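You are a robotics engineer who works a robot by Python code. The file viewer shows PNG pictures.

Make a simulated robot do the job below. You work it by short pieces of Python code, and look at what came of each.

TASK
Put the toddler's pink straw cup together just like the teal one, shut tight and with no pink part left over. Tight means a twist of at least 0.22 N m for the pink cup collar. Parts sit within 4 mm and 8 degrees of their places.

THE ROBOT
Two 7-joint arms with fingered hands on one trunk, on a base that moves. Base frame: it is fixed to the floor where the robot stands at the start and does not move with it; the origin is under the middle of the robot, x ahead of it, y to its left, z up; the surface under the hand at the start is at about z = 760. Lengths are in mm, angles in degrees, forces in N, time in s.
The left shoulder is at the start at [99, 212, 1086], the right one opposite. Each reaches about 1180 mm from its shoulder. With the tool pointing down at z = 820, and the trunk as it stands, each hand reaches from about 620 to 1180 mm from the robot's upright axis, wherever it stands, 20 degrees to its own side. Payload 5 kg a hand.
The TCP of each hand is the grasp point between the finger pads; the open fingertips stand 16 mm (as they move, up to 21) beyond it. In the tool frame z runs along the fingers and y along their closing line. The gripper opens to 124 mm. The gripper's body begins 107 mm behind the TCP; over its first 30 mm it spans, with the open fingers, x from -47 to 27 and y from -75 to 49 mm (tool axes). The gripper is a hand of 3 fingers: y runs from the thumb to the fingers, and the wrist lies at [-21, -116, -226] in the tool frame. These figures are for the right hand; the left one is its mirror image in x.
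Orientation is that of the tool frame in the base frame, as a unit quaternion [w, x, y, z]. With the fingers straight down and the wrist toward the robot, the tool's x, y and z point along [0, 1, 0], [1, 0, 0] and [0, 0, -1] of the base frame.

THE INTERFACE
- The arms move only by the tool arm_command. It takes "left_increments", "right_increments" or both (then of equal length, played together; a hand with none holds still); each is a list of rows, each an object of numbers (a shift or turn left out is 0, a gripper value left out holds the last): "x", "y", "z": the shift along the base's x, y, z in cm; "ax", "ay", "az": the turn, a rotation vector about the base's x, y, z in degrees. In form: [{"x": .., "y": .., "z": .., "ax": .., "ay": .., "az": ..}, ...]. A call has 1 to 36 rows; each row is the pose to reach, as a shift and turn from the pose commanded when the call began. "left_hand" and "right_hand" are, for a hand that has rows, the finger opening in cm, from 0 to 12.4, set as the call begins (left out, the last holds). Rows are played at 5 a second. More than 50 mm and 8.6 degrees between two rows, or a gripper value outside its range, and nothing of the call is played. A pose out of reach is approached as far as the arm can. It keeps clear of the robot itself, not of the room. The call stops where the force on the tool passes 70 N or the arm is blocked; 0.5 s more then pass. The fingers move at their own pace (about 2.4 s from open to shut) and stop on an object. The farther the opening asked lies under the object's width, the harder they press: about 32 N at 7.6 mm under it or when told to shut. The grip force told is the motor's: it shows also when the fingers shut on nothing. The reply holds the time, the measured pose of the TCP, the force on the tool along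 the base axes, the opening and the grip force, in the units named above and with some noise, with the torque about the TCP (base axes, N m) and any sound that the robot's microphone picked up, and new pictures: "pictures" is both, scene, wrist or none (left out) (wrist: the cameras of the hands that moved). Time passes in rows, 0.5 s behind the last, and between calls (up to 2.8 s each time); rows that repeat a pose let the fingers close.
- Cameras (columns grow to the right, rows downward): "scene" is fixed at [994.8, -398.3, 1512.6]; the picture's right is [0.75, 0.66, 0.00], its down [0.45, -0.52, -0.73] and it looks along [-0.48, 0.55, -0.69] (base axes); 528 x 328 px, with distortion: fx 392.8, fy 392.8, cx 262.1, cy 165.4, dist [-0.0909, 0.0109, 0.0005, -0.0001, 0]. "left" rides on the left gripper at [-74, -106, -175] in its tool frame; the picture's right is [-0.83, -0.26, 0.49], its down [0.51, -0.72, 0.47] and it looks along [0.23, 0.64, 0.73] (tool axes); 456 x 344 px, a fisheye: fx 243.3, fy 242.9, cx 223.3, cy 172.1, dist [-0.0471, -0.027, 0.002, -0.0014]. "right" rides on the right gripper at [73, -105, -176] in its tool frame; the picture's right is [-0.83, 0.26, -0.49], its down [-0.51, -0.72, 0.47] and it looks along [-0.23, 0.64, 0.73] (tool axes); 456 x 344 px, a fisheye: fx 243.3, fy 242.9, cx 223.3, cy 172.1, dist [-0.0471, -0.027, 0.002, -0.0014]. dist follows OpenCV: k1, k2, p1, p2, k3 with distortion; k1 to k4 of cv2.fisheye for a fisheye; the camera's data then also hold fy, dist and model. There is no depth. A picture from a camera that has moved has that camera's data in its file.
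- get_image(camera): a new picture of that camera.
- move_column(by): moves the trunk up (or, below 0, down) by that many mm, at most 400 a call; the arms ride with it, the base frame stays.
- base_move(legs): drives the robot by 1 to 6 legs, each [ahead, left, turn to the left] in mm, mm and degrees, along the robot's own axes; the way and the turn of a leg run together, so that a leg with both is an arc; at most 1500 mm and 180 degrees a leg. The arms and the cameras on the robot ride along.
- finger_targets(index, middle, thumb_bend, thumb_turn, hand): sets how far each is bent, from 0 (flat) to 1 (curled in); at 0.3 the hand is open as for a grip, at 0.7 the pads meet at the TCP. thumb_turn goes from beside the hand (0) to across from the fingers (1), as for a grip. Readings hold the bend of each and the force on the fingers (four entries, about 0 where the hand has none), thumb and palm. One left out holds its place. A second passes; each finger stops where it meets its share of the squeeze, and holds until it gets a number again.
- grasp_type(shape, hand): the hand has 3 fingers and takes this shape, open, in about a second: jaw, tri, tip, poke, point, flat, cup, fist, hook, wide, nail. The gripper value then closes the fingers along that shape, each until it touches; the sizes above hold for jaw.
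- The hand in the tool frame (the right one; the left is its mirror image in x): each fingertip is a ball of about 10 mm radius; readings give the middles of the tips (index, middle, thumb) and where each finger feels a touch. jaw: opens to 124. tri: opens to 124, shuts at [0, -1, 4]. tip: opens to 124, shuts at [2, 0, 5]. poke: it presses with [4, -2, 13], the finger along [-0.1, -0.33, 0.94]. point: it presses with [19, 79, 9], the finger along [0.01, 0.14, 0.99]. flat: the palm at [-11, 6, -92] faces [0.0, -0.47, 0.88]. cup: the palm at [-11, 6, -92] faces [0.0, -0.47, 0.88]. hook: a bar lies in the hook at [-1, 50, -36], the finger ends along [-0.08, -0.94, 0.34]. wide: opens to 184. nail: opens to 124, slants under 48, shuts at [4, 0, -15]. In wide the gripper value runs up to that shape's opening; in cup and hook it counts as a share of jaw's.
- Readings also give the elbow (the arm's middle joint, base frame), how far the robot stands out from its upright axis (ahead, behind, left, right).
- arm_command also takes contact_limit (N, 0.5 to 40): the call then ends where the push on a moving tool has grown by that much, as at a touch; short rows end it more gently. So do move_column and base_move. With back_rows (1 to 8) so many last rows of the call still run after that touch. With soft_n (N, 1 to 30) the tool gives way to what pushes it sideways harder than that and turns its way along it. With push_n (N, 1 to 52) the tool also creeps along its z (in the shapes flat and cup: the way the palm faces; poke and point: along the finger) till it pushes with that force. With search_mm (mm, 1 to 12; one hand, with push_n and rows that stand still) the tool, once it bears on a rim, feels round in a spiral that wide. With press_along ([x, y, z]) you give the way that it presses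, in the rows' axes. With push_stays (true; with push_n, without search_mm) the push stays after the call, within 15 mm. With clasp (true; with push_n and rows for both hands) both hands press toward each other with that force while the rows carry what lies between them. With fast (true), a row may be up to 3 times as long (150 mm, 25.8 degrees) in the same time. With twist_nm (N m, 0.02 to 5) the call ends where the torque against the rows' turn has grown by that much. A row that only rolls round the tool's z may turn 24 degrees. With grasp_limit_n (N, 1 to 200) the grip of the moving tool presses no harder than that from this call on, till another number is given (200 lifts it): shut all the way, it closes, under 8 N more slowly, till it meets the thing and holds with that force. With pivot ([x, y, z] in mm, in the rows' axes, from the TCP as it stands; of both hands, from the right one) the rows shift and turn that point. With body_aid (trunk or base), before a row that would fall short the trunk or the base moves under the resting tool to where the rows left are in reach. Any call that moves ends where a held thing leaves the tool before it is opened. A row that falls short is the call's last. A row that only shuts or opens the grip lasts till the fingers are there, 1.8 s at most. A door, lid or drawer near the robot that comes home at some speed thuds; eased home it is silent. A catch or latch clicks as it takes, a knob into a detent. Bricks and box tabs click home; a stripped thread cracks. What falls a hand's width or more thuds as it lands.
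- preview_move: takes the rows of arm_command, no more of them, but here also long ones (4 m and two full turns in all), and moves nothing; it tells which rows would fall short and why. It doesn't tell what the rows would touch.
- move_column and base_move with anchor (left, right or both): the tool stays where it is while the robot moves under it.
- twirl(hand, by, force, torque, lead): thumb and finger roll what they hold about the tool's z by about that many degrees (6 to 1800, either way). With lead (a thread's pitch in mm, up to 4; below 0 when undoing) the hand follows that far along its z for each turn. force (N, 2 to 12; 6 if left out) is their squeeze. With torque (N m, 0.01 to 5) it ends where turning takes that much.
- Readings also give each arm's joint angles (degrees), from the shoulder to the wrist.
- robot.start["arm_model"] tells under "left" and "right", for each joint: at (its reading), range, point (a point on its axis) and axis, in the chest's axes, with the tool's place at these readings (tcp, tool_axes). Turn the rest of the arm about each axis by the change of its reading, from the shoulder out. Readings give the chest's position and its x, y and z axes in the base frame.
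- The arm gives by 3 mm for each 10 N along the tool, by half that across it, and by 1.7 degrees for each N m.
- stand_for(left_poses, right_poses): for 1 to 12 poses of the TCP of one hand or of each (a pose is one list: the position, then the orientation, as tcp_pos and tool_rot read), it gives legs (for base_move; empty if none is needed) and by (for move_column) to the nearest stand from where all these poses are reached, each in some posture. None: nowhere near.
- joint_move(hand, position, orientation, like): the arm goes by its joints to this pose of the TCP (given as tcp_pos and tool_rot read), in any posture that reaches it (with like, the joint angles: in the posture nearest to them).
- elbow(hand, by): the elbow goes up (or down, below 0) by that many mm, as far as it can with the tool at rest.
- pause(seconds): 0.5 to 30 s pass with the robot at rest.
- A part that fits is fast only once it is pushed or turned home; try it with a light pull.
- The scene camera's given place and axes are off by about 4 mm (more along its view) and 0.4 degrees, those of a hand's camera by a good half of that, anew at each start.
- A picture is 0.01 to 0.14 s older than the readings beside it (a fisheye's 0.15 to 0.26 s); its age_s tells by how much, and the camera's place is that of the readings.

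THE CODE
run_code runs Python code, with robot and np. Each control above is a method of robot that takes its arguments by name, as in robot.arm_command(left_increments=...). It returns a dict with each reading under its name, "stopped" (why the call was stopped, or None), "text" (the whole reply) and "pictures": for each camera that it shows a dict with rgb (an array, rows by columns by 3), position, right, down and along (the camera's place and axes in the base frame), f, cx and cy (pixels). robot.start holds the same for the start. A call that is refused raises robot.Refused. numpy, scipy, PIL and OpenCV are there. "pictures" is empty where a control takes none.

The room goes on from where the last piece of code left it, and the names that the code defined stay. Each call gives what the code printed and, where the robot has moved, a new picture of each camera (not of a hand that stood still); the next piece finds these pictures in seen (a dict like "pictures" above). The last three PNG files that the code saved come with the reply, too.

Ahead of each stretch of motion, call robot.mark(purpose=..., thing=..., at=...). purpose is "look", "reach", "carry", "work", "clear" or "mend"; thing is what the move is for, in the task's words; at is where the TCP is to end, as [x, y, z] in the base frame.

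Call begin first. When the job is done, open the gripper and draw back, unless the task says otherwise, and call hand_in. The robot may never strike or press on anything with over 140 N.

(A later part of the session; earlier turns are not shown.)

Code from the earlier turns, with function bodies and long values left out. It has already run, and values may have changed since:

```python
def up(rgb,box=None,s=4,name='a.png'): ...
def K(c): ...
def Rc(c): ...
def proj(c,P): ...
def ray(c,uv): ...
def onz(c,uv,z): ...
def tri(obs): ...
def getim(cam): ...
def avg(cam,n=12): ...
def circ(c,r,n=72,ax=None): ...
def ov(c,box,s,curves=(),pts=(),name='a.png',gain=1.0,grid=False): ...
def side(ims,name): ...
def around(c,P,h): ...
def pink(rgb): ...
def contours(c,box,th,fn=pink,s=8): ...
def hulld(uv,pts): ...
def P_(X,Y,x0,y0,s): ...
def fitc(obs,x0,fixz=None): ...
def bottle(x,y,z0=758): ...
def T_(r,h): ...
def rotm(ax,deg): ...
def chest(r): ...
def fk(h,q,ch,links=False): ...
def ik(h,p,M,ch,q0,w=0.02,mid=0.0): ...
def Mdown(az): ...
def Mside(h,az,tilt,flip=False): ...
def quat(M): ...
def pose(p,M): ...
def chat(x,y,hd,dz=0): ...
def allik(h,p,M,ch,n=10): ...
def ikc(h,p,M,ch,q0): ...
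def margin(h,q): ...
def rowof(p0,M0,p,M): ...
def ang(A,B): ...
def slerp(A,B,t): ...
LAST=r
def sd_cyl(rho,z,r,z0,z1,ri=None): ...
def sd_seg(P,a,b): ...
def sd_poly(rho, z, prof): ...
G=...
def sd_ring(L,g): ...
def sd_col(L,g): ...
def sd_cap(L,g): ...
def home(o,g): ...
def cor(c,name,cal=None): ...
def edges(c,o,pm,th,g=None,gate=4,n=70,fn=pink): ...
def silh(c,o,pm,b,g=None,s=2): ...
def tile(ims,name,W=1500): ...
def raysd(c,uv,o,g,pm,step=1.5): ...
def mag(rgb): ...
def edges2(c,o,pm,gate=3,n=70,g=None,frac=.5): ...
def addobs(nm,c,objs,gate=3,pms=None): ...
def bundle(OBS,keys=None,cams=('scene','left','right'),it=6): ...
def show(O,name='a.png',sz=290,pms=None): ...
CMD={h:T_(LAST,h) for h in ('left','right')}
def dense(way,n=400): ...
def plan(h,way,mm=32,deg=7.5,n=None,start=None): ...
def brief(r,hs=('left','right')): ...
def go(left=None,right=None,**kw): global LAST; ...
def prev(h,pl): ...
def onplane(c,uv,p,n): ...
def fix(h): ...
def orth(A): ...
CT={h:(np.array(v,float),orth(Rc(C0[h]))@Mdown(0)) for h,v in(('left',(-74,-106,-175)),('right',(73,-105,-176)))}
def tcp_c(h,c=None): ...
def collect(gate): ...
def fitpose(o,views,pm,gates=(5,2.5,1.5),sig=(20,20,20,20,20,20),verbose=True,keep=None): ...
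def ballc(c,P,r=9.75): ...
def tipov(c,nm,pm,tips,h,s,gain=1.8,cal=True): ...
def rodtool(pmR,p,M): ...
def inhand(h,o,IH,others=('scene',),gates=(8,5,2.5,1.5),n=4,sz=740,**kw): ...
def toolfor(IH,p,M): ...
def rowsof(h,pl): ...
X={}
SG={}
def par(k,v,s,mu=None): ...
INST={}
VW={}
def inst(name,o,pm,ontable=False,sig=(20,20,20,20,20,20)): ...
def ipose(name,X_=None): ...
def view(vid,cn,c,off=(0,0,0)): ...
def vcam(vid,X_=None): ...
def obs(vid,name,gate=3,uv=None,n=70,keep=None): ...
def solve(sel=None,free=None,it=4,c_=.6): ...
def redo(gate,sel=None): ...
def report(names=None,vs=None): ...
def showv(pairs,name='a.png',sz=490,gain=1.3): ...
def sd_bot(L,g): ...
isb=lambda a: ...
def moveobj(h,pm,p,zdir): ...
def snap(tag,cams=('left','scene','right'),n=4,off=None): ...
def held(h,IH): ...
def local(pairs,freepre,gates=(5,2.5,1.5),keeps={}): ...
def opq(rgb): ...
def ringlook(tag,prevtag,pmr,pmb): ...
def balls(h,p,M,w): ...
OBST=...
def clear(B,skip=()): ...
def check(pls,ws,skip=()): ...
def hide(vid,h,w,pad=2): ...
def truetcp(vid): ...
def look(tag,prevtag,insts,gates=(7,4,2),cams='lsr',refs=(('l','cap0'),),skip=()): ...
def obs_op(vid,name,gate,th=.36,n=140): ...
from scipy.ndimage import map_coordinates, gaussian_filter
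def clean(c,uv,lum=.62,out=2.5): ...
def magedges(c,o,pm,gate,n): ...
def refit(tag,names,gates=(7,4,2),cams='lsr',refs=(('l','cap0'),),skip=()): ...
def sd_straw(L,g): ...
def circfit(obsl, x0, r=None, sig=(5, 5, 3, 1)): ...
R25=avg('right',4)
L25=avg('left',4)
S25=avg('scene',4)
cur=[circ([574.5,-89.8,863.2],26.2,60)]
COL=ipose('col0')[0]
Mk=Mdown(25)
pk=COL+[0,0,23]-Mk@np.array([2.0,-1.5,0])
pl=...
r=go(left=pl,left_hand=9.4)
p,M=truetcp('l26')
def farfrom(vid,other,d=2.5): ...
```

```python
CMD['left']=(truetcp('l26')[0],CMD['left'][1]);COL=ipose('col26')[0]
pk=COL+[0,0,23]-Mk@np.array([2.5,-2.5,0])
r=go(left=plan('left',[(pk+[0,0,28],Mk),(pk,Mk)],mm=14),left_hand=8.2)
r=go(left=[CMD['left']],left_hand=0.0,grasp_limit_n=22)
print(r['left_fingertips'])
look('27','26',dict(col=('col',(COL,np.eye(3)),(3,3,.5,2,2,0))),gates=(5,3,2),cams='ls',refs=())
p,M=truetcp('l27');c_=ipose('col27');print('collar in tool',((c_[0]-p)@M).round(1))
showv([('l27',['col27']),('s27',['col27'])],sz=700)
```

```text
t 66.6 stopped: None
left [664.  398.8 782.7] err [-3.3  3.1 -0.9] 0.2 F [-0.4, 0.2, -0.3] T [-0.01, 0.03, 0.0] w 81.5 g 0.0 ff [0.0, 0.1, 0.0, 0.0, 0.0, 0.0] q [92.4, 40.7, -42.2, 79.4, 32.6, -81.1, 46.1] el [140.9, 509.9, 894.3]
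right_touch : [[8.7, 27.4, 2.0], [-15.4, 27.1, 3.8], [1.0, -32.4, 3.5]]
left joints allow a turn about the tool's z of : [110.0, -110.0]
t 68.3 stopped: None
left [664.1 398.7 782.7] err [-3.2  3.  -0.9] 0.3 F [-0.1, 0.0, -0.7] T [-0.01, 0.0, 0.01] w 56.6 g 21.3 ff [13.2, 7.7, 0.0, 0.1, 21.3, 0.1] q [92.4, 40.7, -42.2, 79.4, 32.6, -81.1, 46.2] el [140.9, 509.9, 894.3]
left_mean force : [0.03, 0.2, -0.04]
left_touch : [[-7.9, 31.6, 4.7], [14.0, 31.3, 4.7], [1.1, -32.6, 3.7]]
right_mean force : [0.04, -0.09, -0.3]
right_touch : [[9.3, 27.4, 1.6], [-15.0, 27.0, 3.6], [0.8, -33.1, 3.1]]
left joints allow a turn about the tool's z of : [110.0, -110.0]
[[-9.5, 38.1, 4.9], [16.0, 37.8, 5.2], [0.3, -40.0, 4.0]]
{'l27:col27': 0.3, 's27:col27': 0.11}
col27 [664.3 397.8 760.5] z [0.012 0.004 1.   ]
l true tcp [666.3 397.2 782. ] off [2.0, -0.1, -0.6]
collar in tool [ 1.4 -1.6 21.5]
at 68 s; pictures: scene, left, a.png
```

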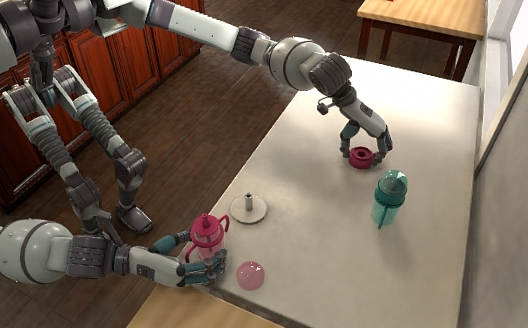

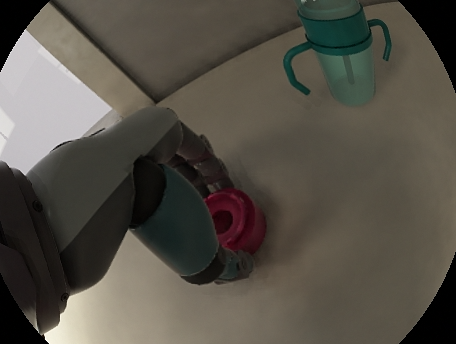

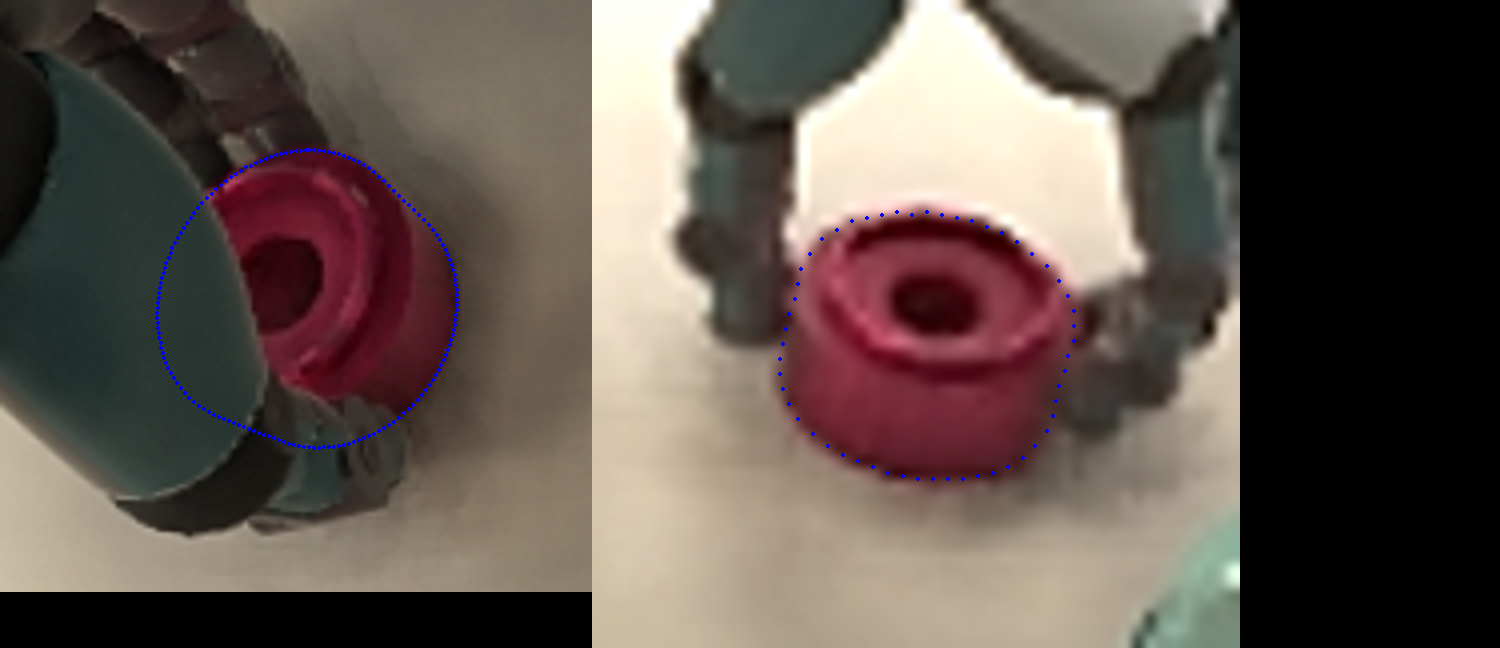

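```python
CMD['left']=(truetcp('l27')[0],CMD['left'][1]);p,M=CMD['left']
IHc=(np.array([2,-0.8,21.7]),M.T@np.eye(3))
AX=np.array([575.3,-90.,0]);Mw=Mdown(55)
pw=AX+[0,0,906]-Mw@IHc[0]
pl=plan('left',[(p+[-4,-8,55],M),((630,250,915),slerp(M,Mw,.25)),((588,-10,948),slerp(M,Mw,.85)),(pw+[0,4,14],Mw),(pw,Mw)],mm=36)
print(len(pl),[(p_+M_@IHc[0]).round().tolist() for p_,M_ in pl[-7:]]);check(dict(left=pl),dict(left=60,right=58))
ext=[(AX+[0,0,850]-Mdown(a)@IHc[0],Mdown(a)) for a in range(55,-146,-20)]
prev('left',pl+ext)
```

```text
19 [[598.0, 69.0, 923.0], [593.0, 36.0, 925.0], [588.0, 2.0, 926.0], [583.0, -32.0, 926.0], [577.0, -66.0, 924.0], [575.0, -88.0, 918.0], [575.0, -90.0, 906.0]]
{'l:bot': (49, 18), 'l:spout': (28, 18), 'l:col': (-6, 0), 'l:teal': (54, 6), 'l:table': (18, 0)}
every row is in reach
at 68 s; pictures: scene
```

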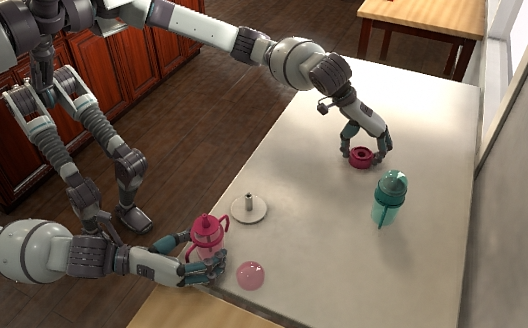

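```python
pw=AX+[0,0,878]-Mw@IHc[0]
pl=plan('left',[(p+[-4,-8,55],M),((630,250,915),slerp(M,Mw,.25)),((588,-10,948),slerp(M,Mw,.85)),(pw+[0,3,42],Mw),(pw+[0,0,20],Mw),(pw,Mw)],mm=32)
print([(p_+M_@IHc[0]).round().tolist() for p_,M_ in pl[-7:]])
robot.mark(purpose='carry',thing='pink cup collar',at=(pw-[0,0,25]).round().tolist())
r=go(left=pl,right=[CMD['right']],right_hand=0.0,grasp_limit_n=22)
look('28','26',dict(col=('col',held('left',IHc),(3,3,3,2,2,0)),ring=('ring',ipose('ring26'),(3,3,1,1,1,3))),gates=(4,2.5,1.5),refs=(('l','cap0'),))
p,M=truetcp('l28');c_=ipose('col28');print('collar in tool',((c_[0]-p)@M).round(1))
up(np.clip(VW['r28'][1]['rgb']*1.3,0,255).astype(np.uint8),(90,100,240,250),8,'b.png')
up(np.clip(VW['l28'][1]['rgb']*1.7,0,255).astype(np.uint8),(190,160,330,300),8,'c.png')
showv([('l28',['col28','ring28']),('s28',['col28','ring28']),('r28',['col28','ring28'])],sz=700)
```

```text
[[591.0, 23.0, 926.0], [586.0, -8.0, 926.0], [582.0, -38.0, 926.0], [578.0, -68.0, 924.0], [575.0, -89.0, 910.0], [575.0, -90.0, 889.0], [575.0, -90.0, 878.0]]
t 73.2 stopped: None
left [575.7 -90.5 901.6] err [-1.7 -0.   1.9] 0.2 F [-0.5, -0.5, -0.1] T [0.0, -0.01, 0.01] w 53.0 g 22.7 ff [14.1, 6.6, 0.0, 0.0, 20.4, 0.1] q [131.9, 5.3, -93.5, 73.9, 64.3, -108.3, 118.1] el [293.8, 221.4, 1130.7]
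right [576.2 -89.4 795. ] err [-2.4  2.2 -2.5] 0.2 F [-0.3, 0.2, 0.5] T [-0.03, -0.05, 0.02] w 51.2 g 22.3 ff [12.9, 8.0, 0.0, 0.0, 21.3, 0.0] q [62.3, 34.5, -27.0, 96.8, -104.8, 28.3, -129.7] el [24.3, -466.5, 740.9]
left_touch : [[-8.2, 30.2, 4.6], [13.5, 29.0, 4.8], [0.3, -34.1, 3.1]]
right_touch : [[8.2, 27.5, 2.4], [-14.8, 27.0, 3.9], [1.3, -33.1, 3.1]]
left joints allow a turn about the tool's z of : [210.0, -70.0]
right joints allow a turn about the tool's z of : [360.0, 0.0]
{'l28:col28': 0.5, 'l28:ring28': 0.16, 's28:col28': 0.94, 's28:ring28': 0.24, 'r28:col28': 0.1, 'r28:ring28': 0.33, 'l28:cap0': 0.23}
col28 [575.9 -90.6 879.4] z [0.007 0.005 1.   ]
ring28 [575.8 -92.  843. ] z [-0.003  0.017 -1.   ]
l true tcp [577.9 -90.1 903.6] off [3.6, 0.0, 1.5]
r true tcp [577.7 -91.8 797.1] off [1.9, -2.5, 0.7]
collar in tool [ 1.3 -1.6 24.2]
at 73 s; pictures: scene, left, b.png, c.png, a.png
```

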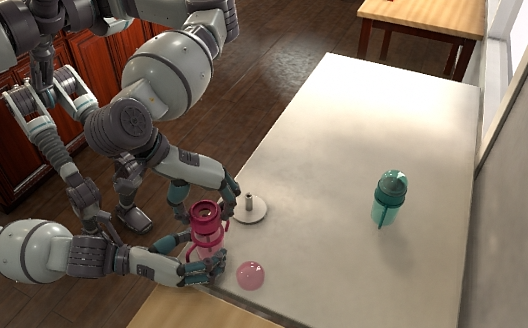

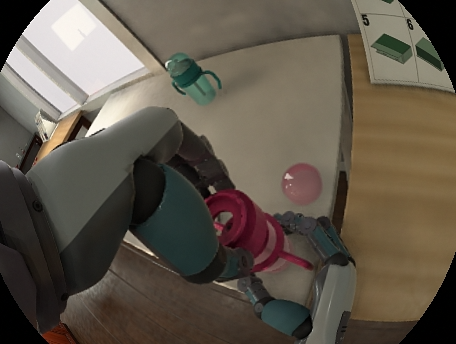

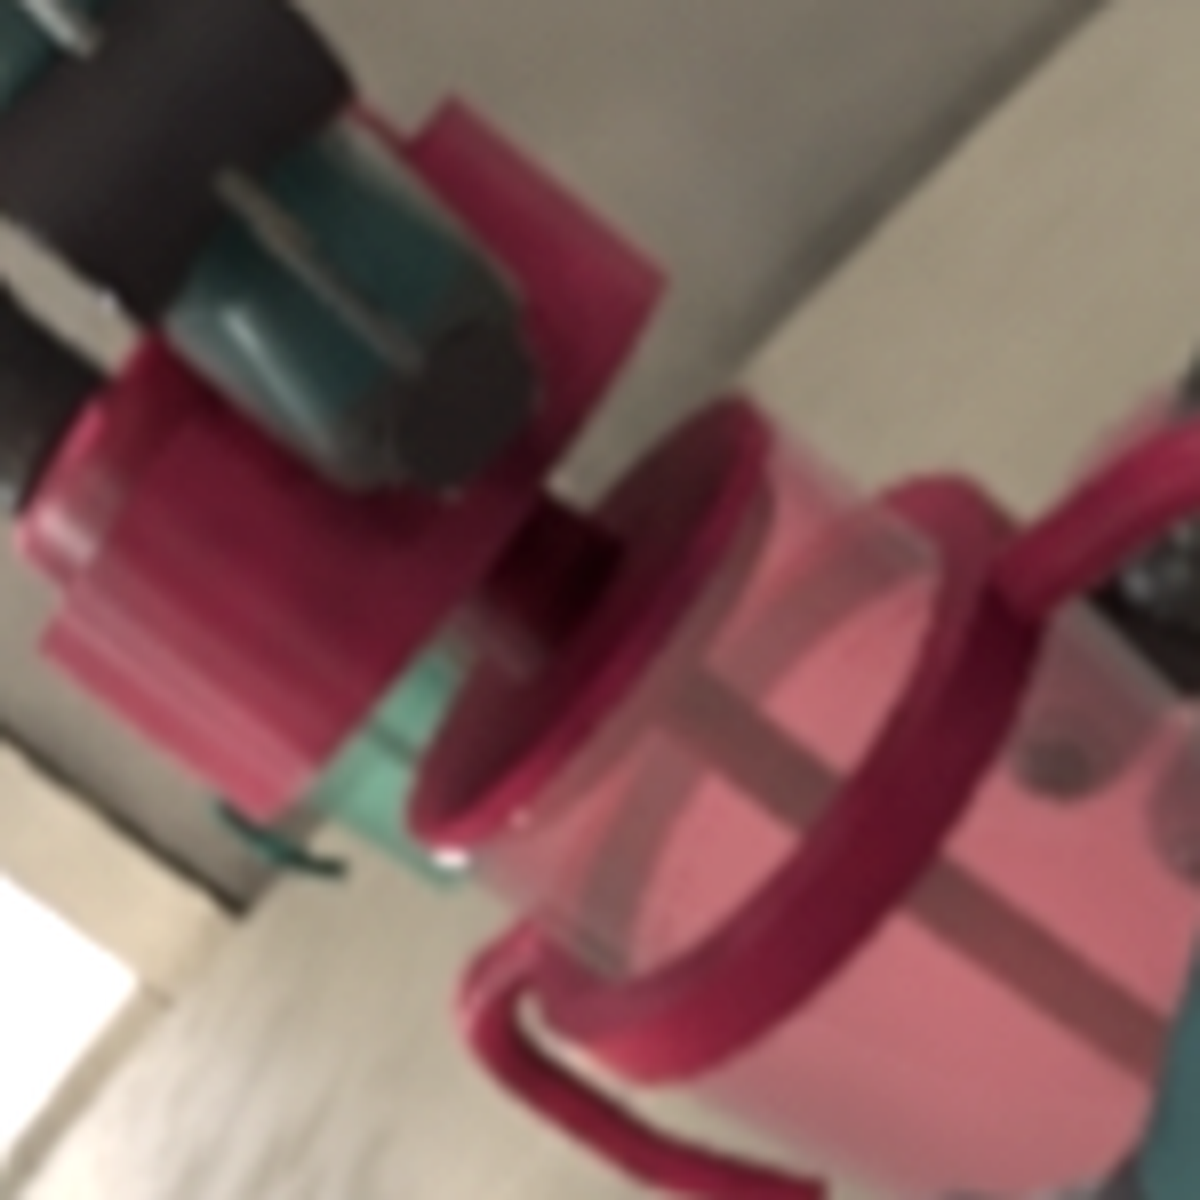

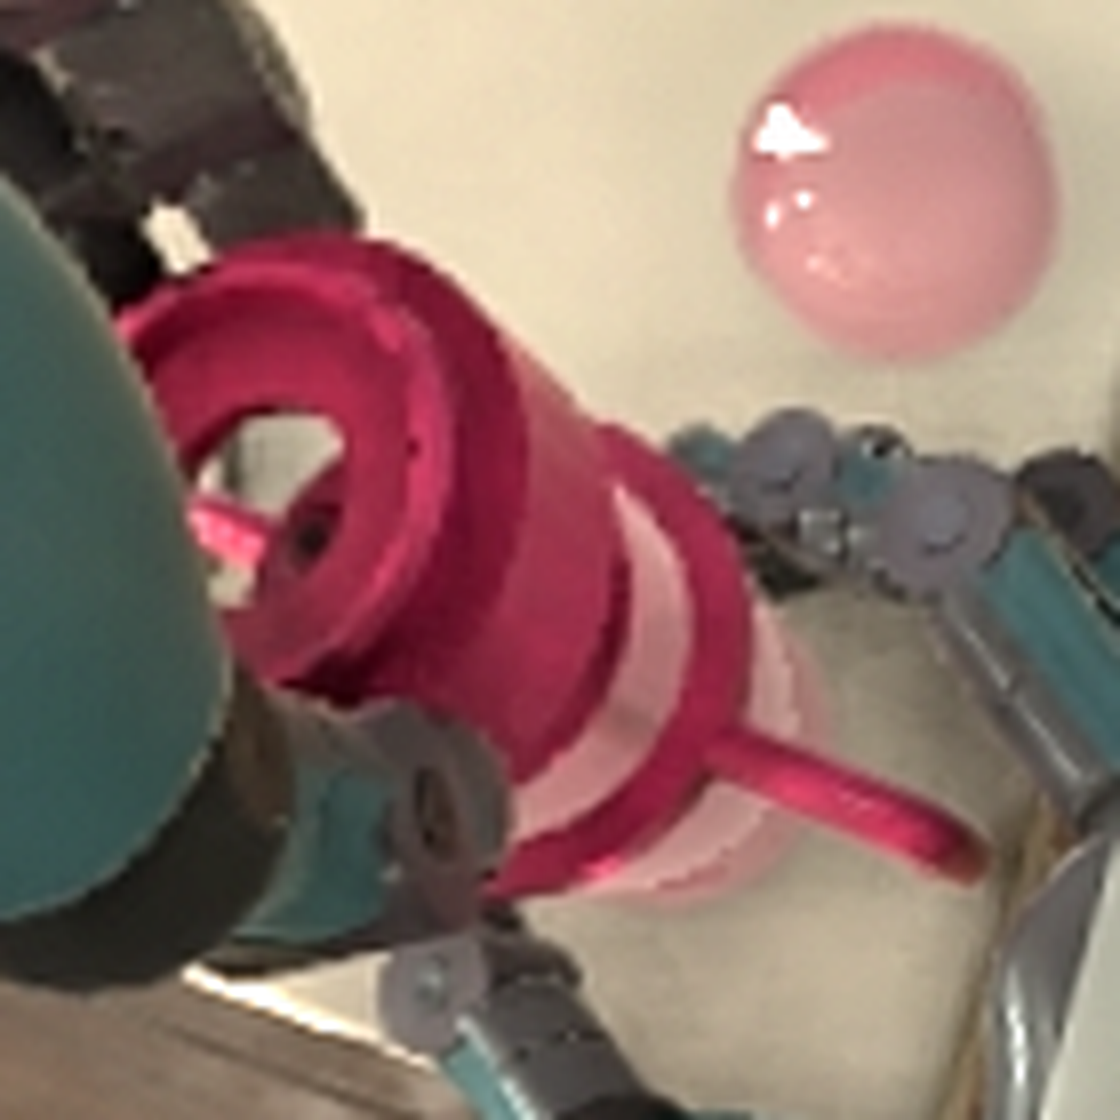

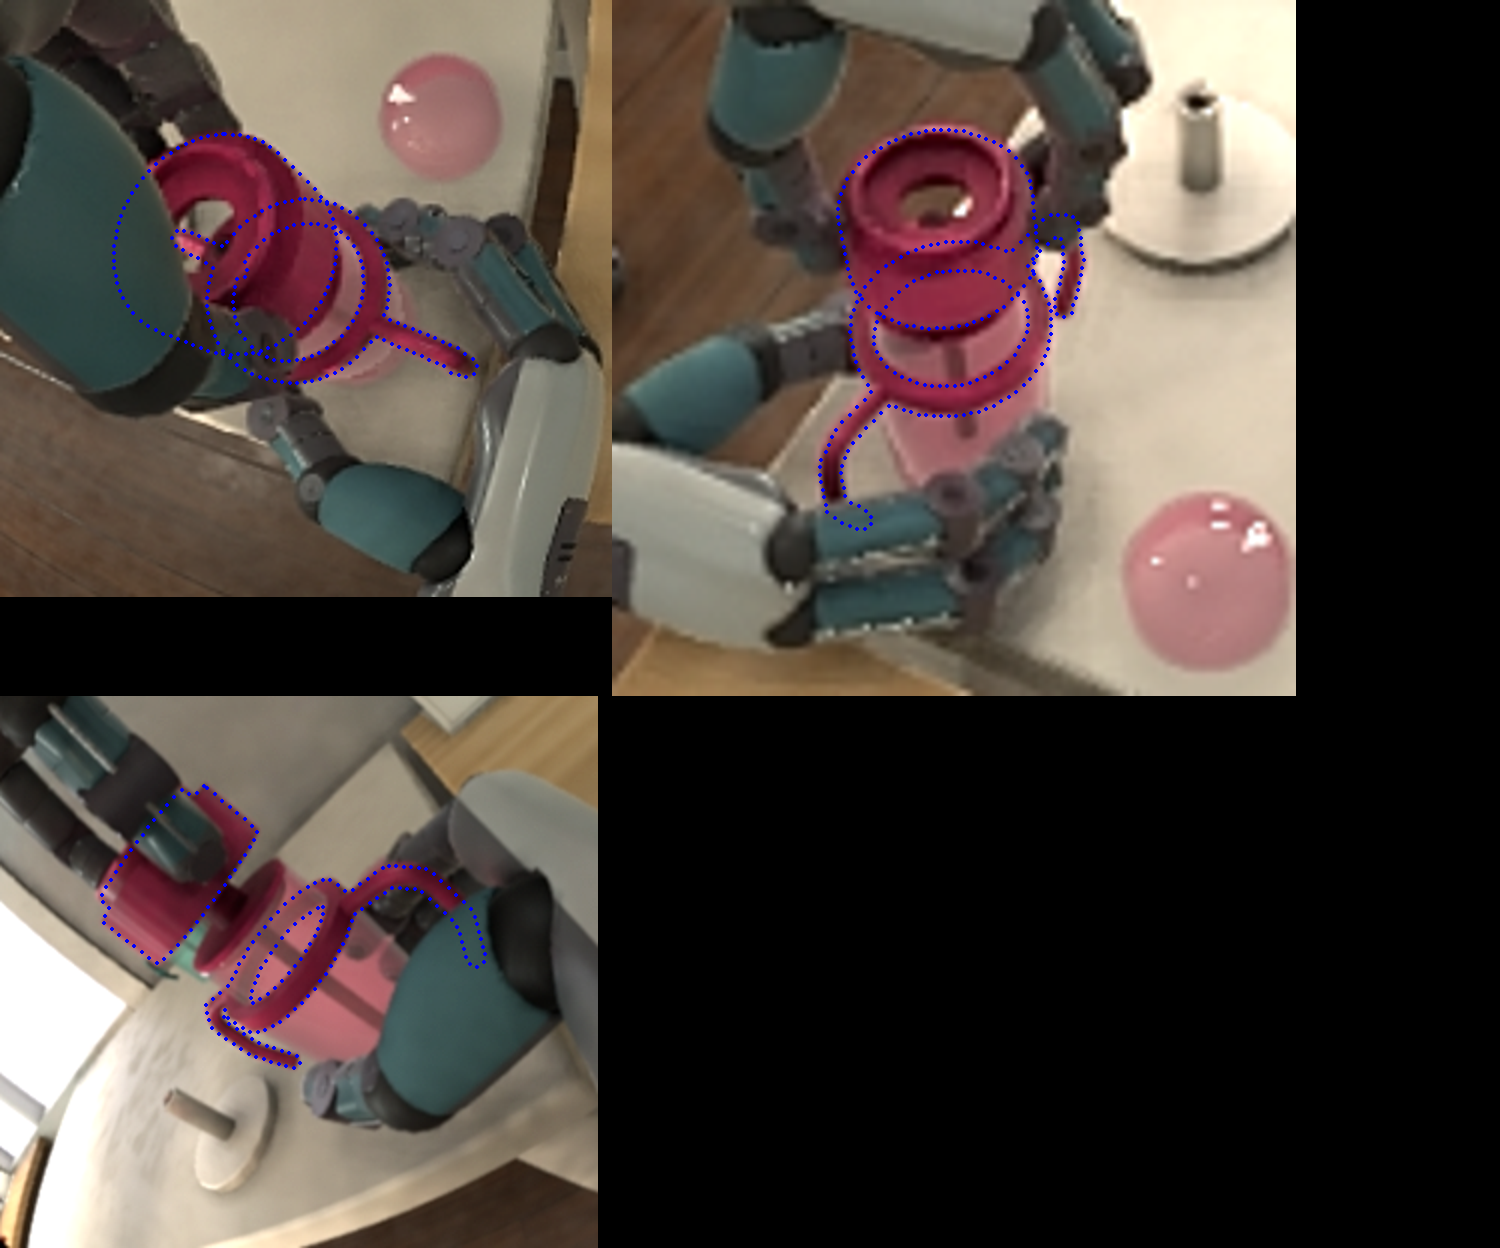

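```python
cp=ipose('col28')[0]
cur=[circ(cp,32.3,90),circ([cp[0],cp[1],866],26.6,90),circ([cp[0],cp[1],863],26.6,90),np.array([[cp[0],cp[1],z] for z in range(772,900,3)])]
side([ov(vcam('r28'),(100,110,230,240),6,cur,name=None,gain=1.4),ov(vcam('l28'),(195,180,295,280),7,cur,name=None,gain=1.7)],'a.png')
ov(vcam('s28'),(180,195,235,255),16,cur,name='b.png',gain=1.3)
```

```text
at 73 s; pictures: a.png, b.png
```

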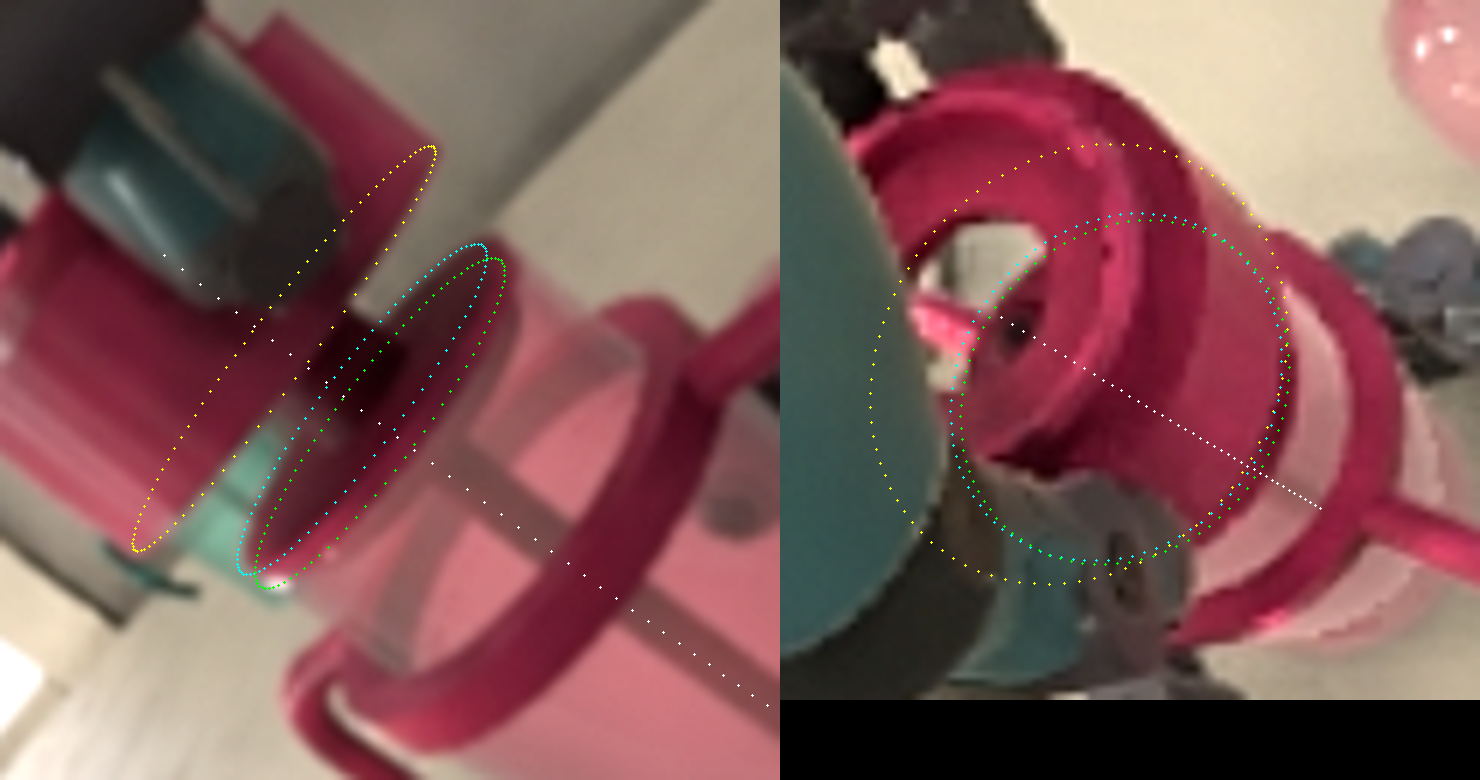

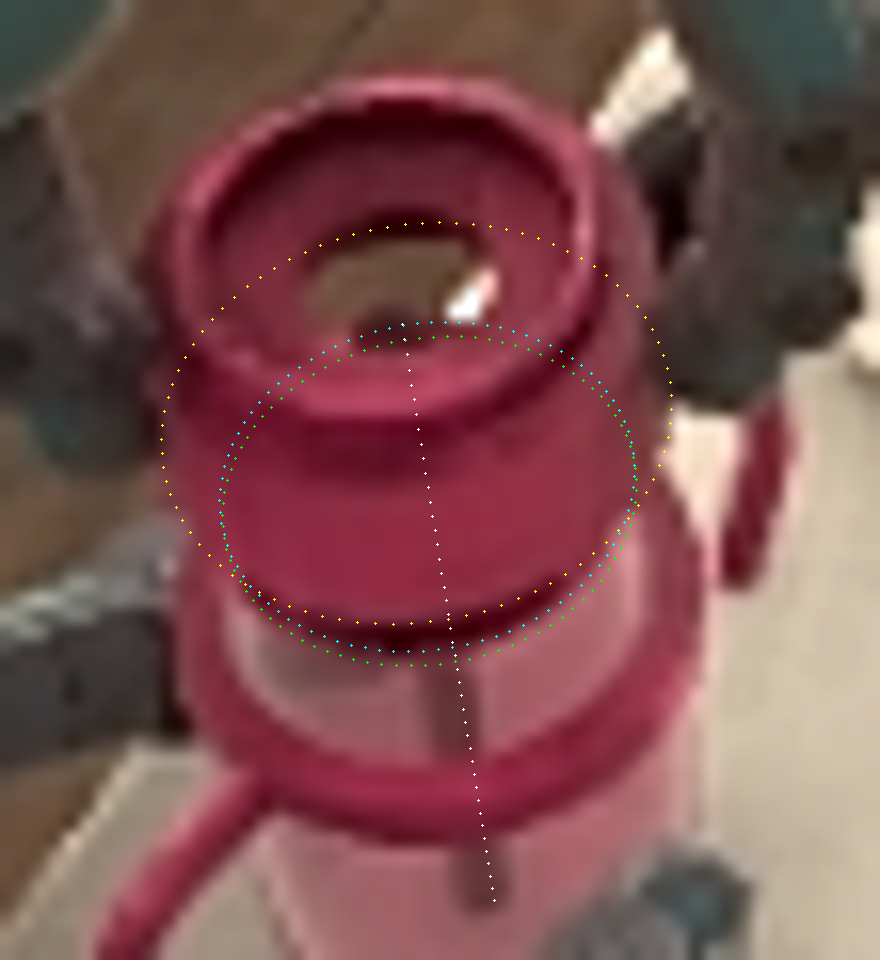

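```python
p,M=CMD['left']
r=go(left=plan('left',[(p+[0.3,-1.8,-7],M),(p+[0.3,-1.8,-36],M)],mm=4),contact_limit=3.0)
print(r['right_contact_force'])
def quick(tag,prev_):
    snap(tag,n=3,off={k:[X.get(f'{k[0]}{prev_}~{i}',0) for i in range(3)] for k in('left','right')})
    tile([ov(vcam('r'+tag),(100,110,240,250),5,name=None,gain=1.4),ov(vcam('l'+tag),(190,170,305,285),6,name=None,gain=1.7),ov(vcam('s'+tag),(175,195,245,265),10,name=None,gain=1.3)],'a.png')
quick('29','28')
```

```text
t 75.8 stopped: stopped in row 10 (left hand): the force on the tool changed by as much as was asked; the commanded pose now lies on the row's line, as far along as the tool got
left [576.1 -92.7 874.7] err [0. 0. 0.] 0.0 F [-1.2, 0.3, 1.2] T [0.05, -0.04, 0.0] w 52.7 g 22.3 ff [14.1, 6.7, 0.1, 0.0, 20.2, 0.0] q [131.8, 4.9, -97.5, 73.6, 65.9, -104.9, 119.9] el [293.1, 218.6, 1134.7]
left_touch : [[-7.7, 30.3, 5.7], [14.0, 29.1, 5.2], [-0.7, -34.0, 2.4]]
right_touch : [[7.7, 26.5, 2.4], [-14.1, 26.5, 2.6], [-0.7, -33.3, 3.7]]
left joints allow a turn about the tool's z of : [210.0, -70.0]
stopped in row 10 (left hand) : the force on the tool changed by as much as was asked; the commanded pose now lies on the row's line, as far along as the tool got
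[-0.5, -0.4, 0.4]
at 76 s; pictures: scene, left, a.png
```

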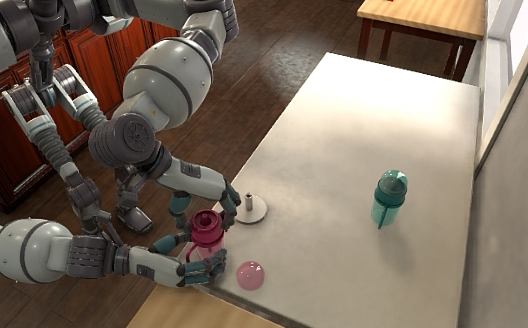

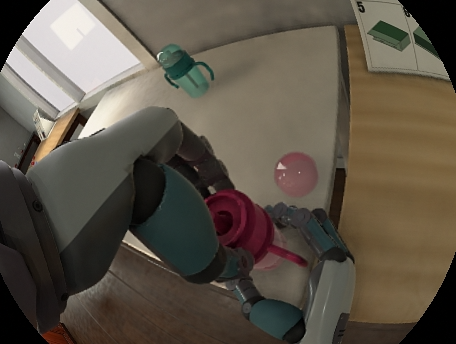

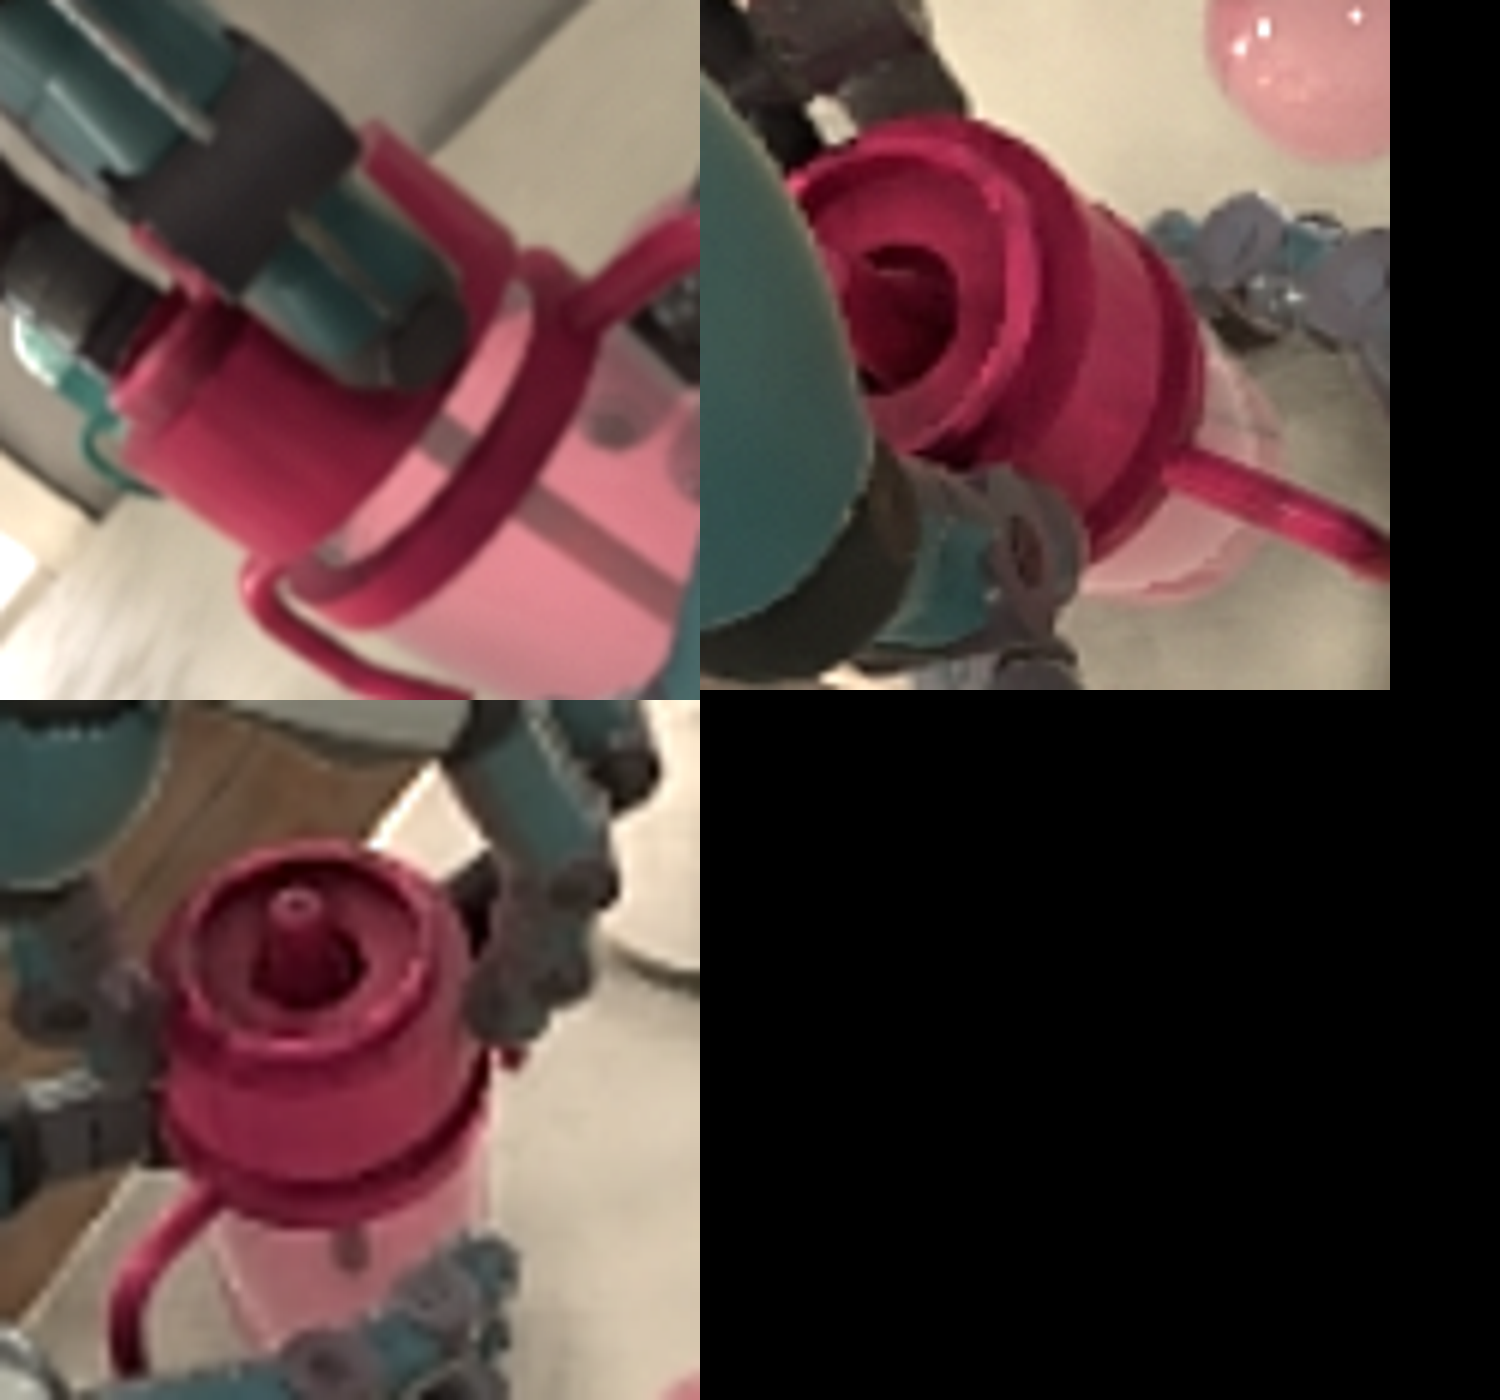

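```python
def turn(total,step,piv=(1.6,-1.4),**kw):
    p,M=CMD['left'];c=p+M@np.array([piv[0],piv[1],0]);n=int(np.ceil(abs(total)/step));pl=[]
    for a in np.linspace(0,total,n+1)[1:]:
        Z=rotm([0,0,1],a);pl.append((c+Z@(p-c),Z@M))
    r=go(left=pl,**kw);Mn=T_(r,'left')[1]
    print('yaw',round(np.degrees(np.arctan2(Mn[1,1],Mn[0,1])),1),'tilt',Mn[:,2].round(3),'right F,T',r['right_contact_force'],r['right_torque'],r['right_tcp_pos'],r['right_finger forces']);return r
robot.mark(purpose='work',thing='pink cup collar: screw it on',at=[576,-92,868])
r=turn(-192,8,push_n=6,twist_nm=0.25)
quick('30','29')
```

```text
t 81.1 stopped: None
left [570.6 -91.2 872.5] err [0. 0. 0.] 0.0 F [-2.6, 1.0, 7.0] T [0.02, 0.08, -0.01] w 52.0 g 22.2 ff [14.6, 7.6, 0.0, 0.0, 21.1, 0.1] q [120.8, 2.7, -73.4, 40.2, 111.6, -101.7, -95.2] el [291.9, 199.1, 1058.1]
left_touch : [[-7.5, 29.6, 4.8], [13.9, 28.7, 4.8], [0.7, -33.9, 2.6]]
right_touch : [[8.7, 26.6, 2.8], [-16.4, 27.4, 2.9], [0.1, -31.8, 1.6]]
left joints allow a turn about the tool's z of : [20.0, -270.0]
yaw -136.9 tilt [-0.001 -0.008 -1.   ] right F,T [2.9, -1.0, 0.8] [0.01, 0.02, 0.03] [576.6, -89.6, 795.5] [13.0, 9.7, 0.0, 0.0, 20.2, 0.1]
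at 81 s; pictures: scene, left, a.png
```

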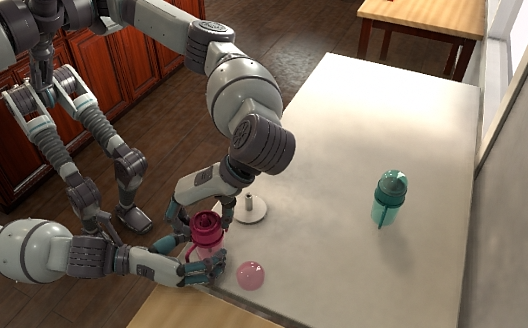

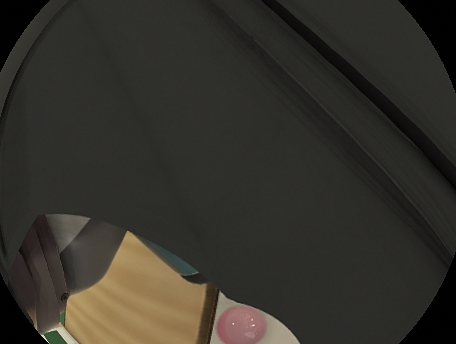

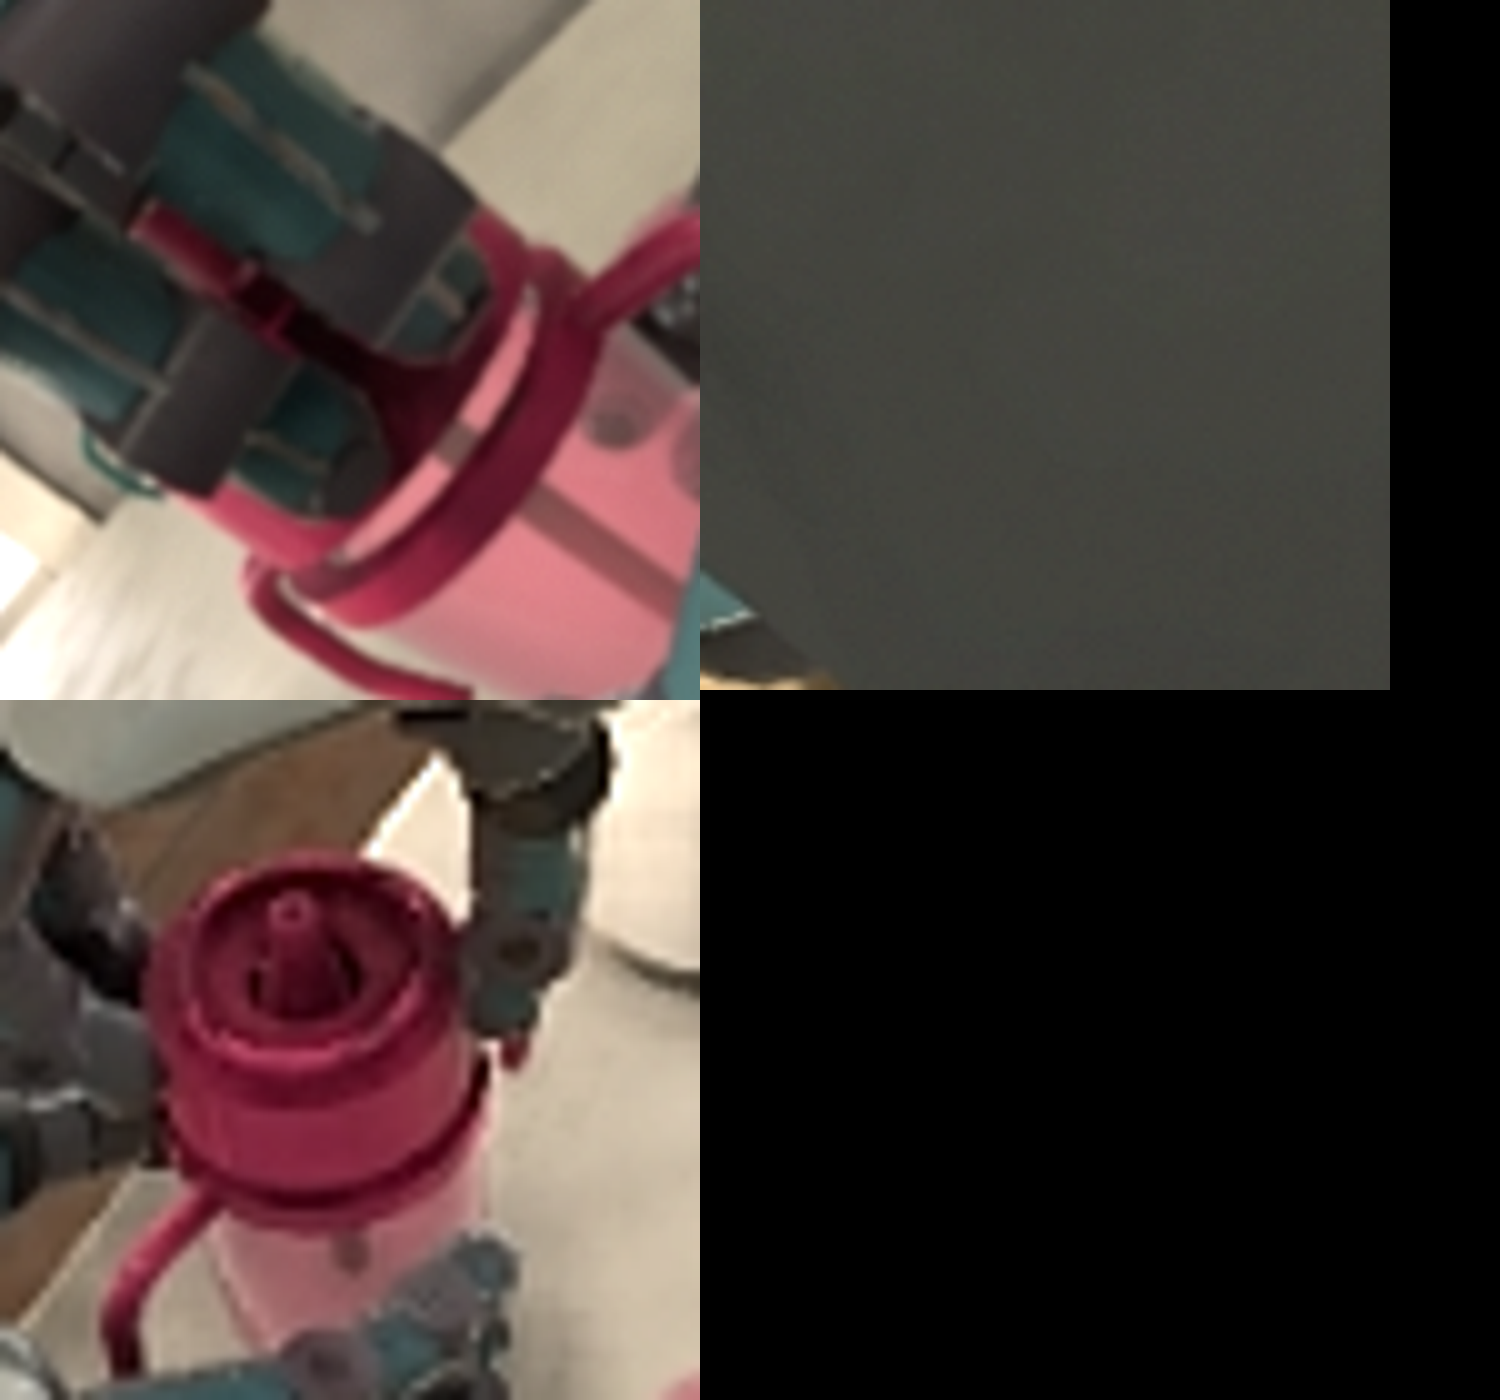

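```python
ch=chest(LAST);q=np.array(LAST['left_joint angles']);p0_=np.array([574,-92,870.])
for a in range(-137,100,22):
    q,e=ikc('left',p0_,Mdown(a),ch,q);pp,MM,L=fk('left',q,ch,True);cam=pp+MM@CT['left'][0]
    print(a,q.round(0),round(e,1),'camera to forearm axis',sd_seg(cam[None],L[4],L[5])[0].round(0))
def gap(vid):
    c=vcam(vid);cam=c['position'];a0=np.arctan2(cam[1]+92,cam[0]-576);out=[]
    for da in(-28,-18,20,30):
        a=a0+np.radians(da);zs=np.arange(836,860,.1);P=np.c_[576+32.3*np.cos(a)+0*zs,-92+32.3*np.sin(a)+0*zs,zs];uv=proj(c,P)
        g=map_coordinates(c['rgb'][...,1].astype(float),[uv[:,1],uv[:,0]],order=1);m=g>(g.max()+np.median(g))/2
        out.append((round(zs[m].min(),1),round(zs[m].max(),1)))
    return out
print(gap('r29'));print(gap('r30'))
```

```text
-137 [ 122.    2.  -78.   39.  116. -100.  -97.] 0.0 camera to forearm axis 44.0
-115 [121.  11. -78.  54. 114. -85. -73.] 0.0 camera to forearm axis 55.0
-93 [120.  17. -78.  67. 108. -71. -48.] 0.0 camera to forearm axis 86.0
-71 [121.  22. -81.  77.  95. -61. -19.] 0.0 camera to forearm axis 106.0
-49 [121.  24. -83.  85.  77. -59.  13.] 0.0 camera to forearm axis 108.0
-27 [122.  23. -83.  89.  62. -66.  43.] 0.0 camera to forearm axis 108.0
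-5 [123.  20. -85.  90.  53. -79.  67.] 0.0 camera to forearm axis 108.0
17 [125.  15. -89.  87.  52. -90.  88.] 0.0 camera to forearm axis 108.0
39 [130.   9. -95.  81.  60. -98. 108.] 0.0 camera to forearm axis 108.0
61 [ 135.    3. -104.   71.   74. -103.  126.] 0.0 camera to forearm axis 108.0
83 [ 138.   -4. -112.   60.   90. -106.  140.] 0.0 camera to forearm axis 108.0
[(np.float64(845.3), np.float64(851.2)), (np.float64(844.8), np.float64(851.3)), (np.float64(844.8), np.float64(851.1)), (np.float64(844.8), np.float64(850.9))]
[(np.float64(845.4), np.float64(849.1)), (np.float64(845.0), np.float64(849.1)), (np.float64(844.5), np.float64(848.8)), (np.float64(844.7), np.float64(848.4))]
at 81 s; pictures: none, as the robot has not moved
```

```python
def yawof(M): return np.degrees(np.arctan2(M[1,1],M[0,1]))
def regrip(yaw,dz=1.5):
    p,M=CMD['left'];piv=np.array([1.6,-1.4,0]);y0=yawof(M);c=p+M@piv
    tot=yaw-y0;n=int(np.ceil((tot-12)/21));z=np.array([0,0,dz])
    pl=[(p+z/2,M),(p+z,M)]+[(p+z,rotm([0,0,1],a)@M) for a in np.linspace(0,tot-12,n+1)[1:]]
    Me=Mdown(yaw);pe=c-Me@piv;pe[2]=p[2]+dz
    pl+=[((p+z+pe)/2,rotm([0,0,1],-4.5)@Me),(pe,Me)]
    go(left=pl,left_hand=8.0)
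    return go(left=[CMD['left']],left_hand=0.0)
CMD['left']=(CMD['left'][0]+[1.0,-0.5,0],CMD['left'][1])
robot.mark(purpose='work',thing='pink cup collar: screw it on',at=[576,-92,869])
r=regrip(85)
```

```text
t 86.4 stopped: None
left [575.1 -91.4 870.1] err [-0.3 -0.7 -3.9] 0.6 F [0.6, -0.7, 0.0] T [0.01, 0.0, 0.0] w 81.3 g 0.0 ff [0.0, 0.1, 0.0, 0.0, 0.0, 0.0] q [131.3, -2.0, -98.3, 58.8, 76.6, -114.7, 140.9] el [291.5, 160.6, 1126.1]
right_touch : [[8.1, 26.2, 3.0], [-16.3, 26.1, 3.0], [0.4, -32.6, 1.8]]
left joints allow a turn about the tool's z of : [240.0, -50.0]
t 88.3 stopped: None
left [576.1 -91.2 870.8] err [ 0.7 -0.5 -3.2] 0.6 F [-0.6, 1.3, 0.6] T [-0.01, -0.03, -0.05] w 54.7 g 21.8 ff [13.7, 7.7, 0.1, 0.0, 21.0, 0.0] q [131.3, -2.0, -98.4, 58.8, 76.6, -114.7, 140.8] el [291.5, 160.6, 1126.1]
left_mean force : [0.22, -0.07, -0.07]
left_touch : [[-7.6, 29.7, 4.8], [14.0, 29.7, 5.3], [-1.2, -33.2, 4.0]]
right_mean force : [-0.09, -0.04, 0.12]
right_touch : [[8.2, 27.4, 2.4], [-15.3, 27.2, 3.4], [0.9, -32.4, 1.6]]
left joints allow a turn about the tool's z of : [240.0, -50.0]
at 88 s; pictures: scene, left
```

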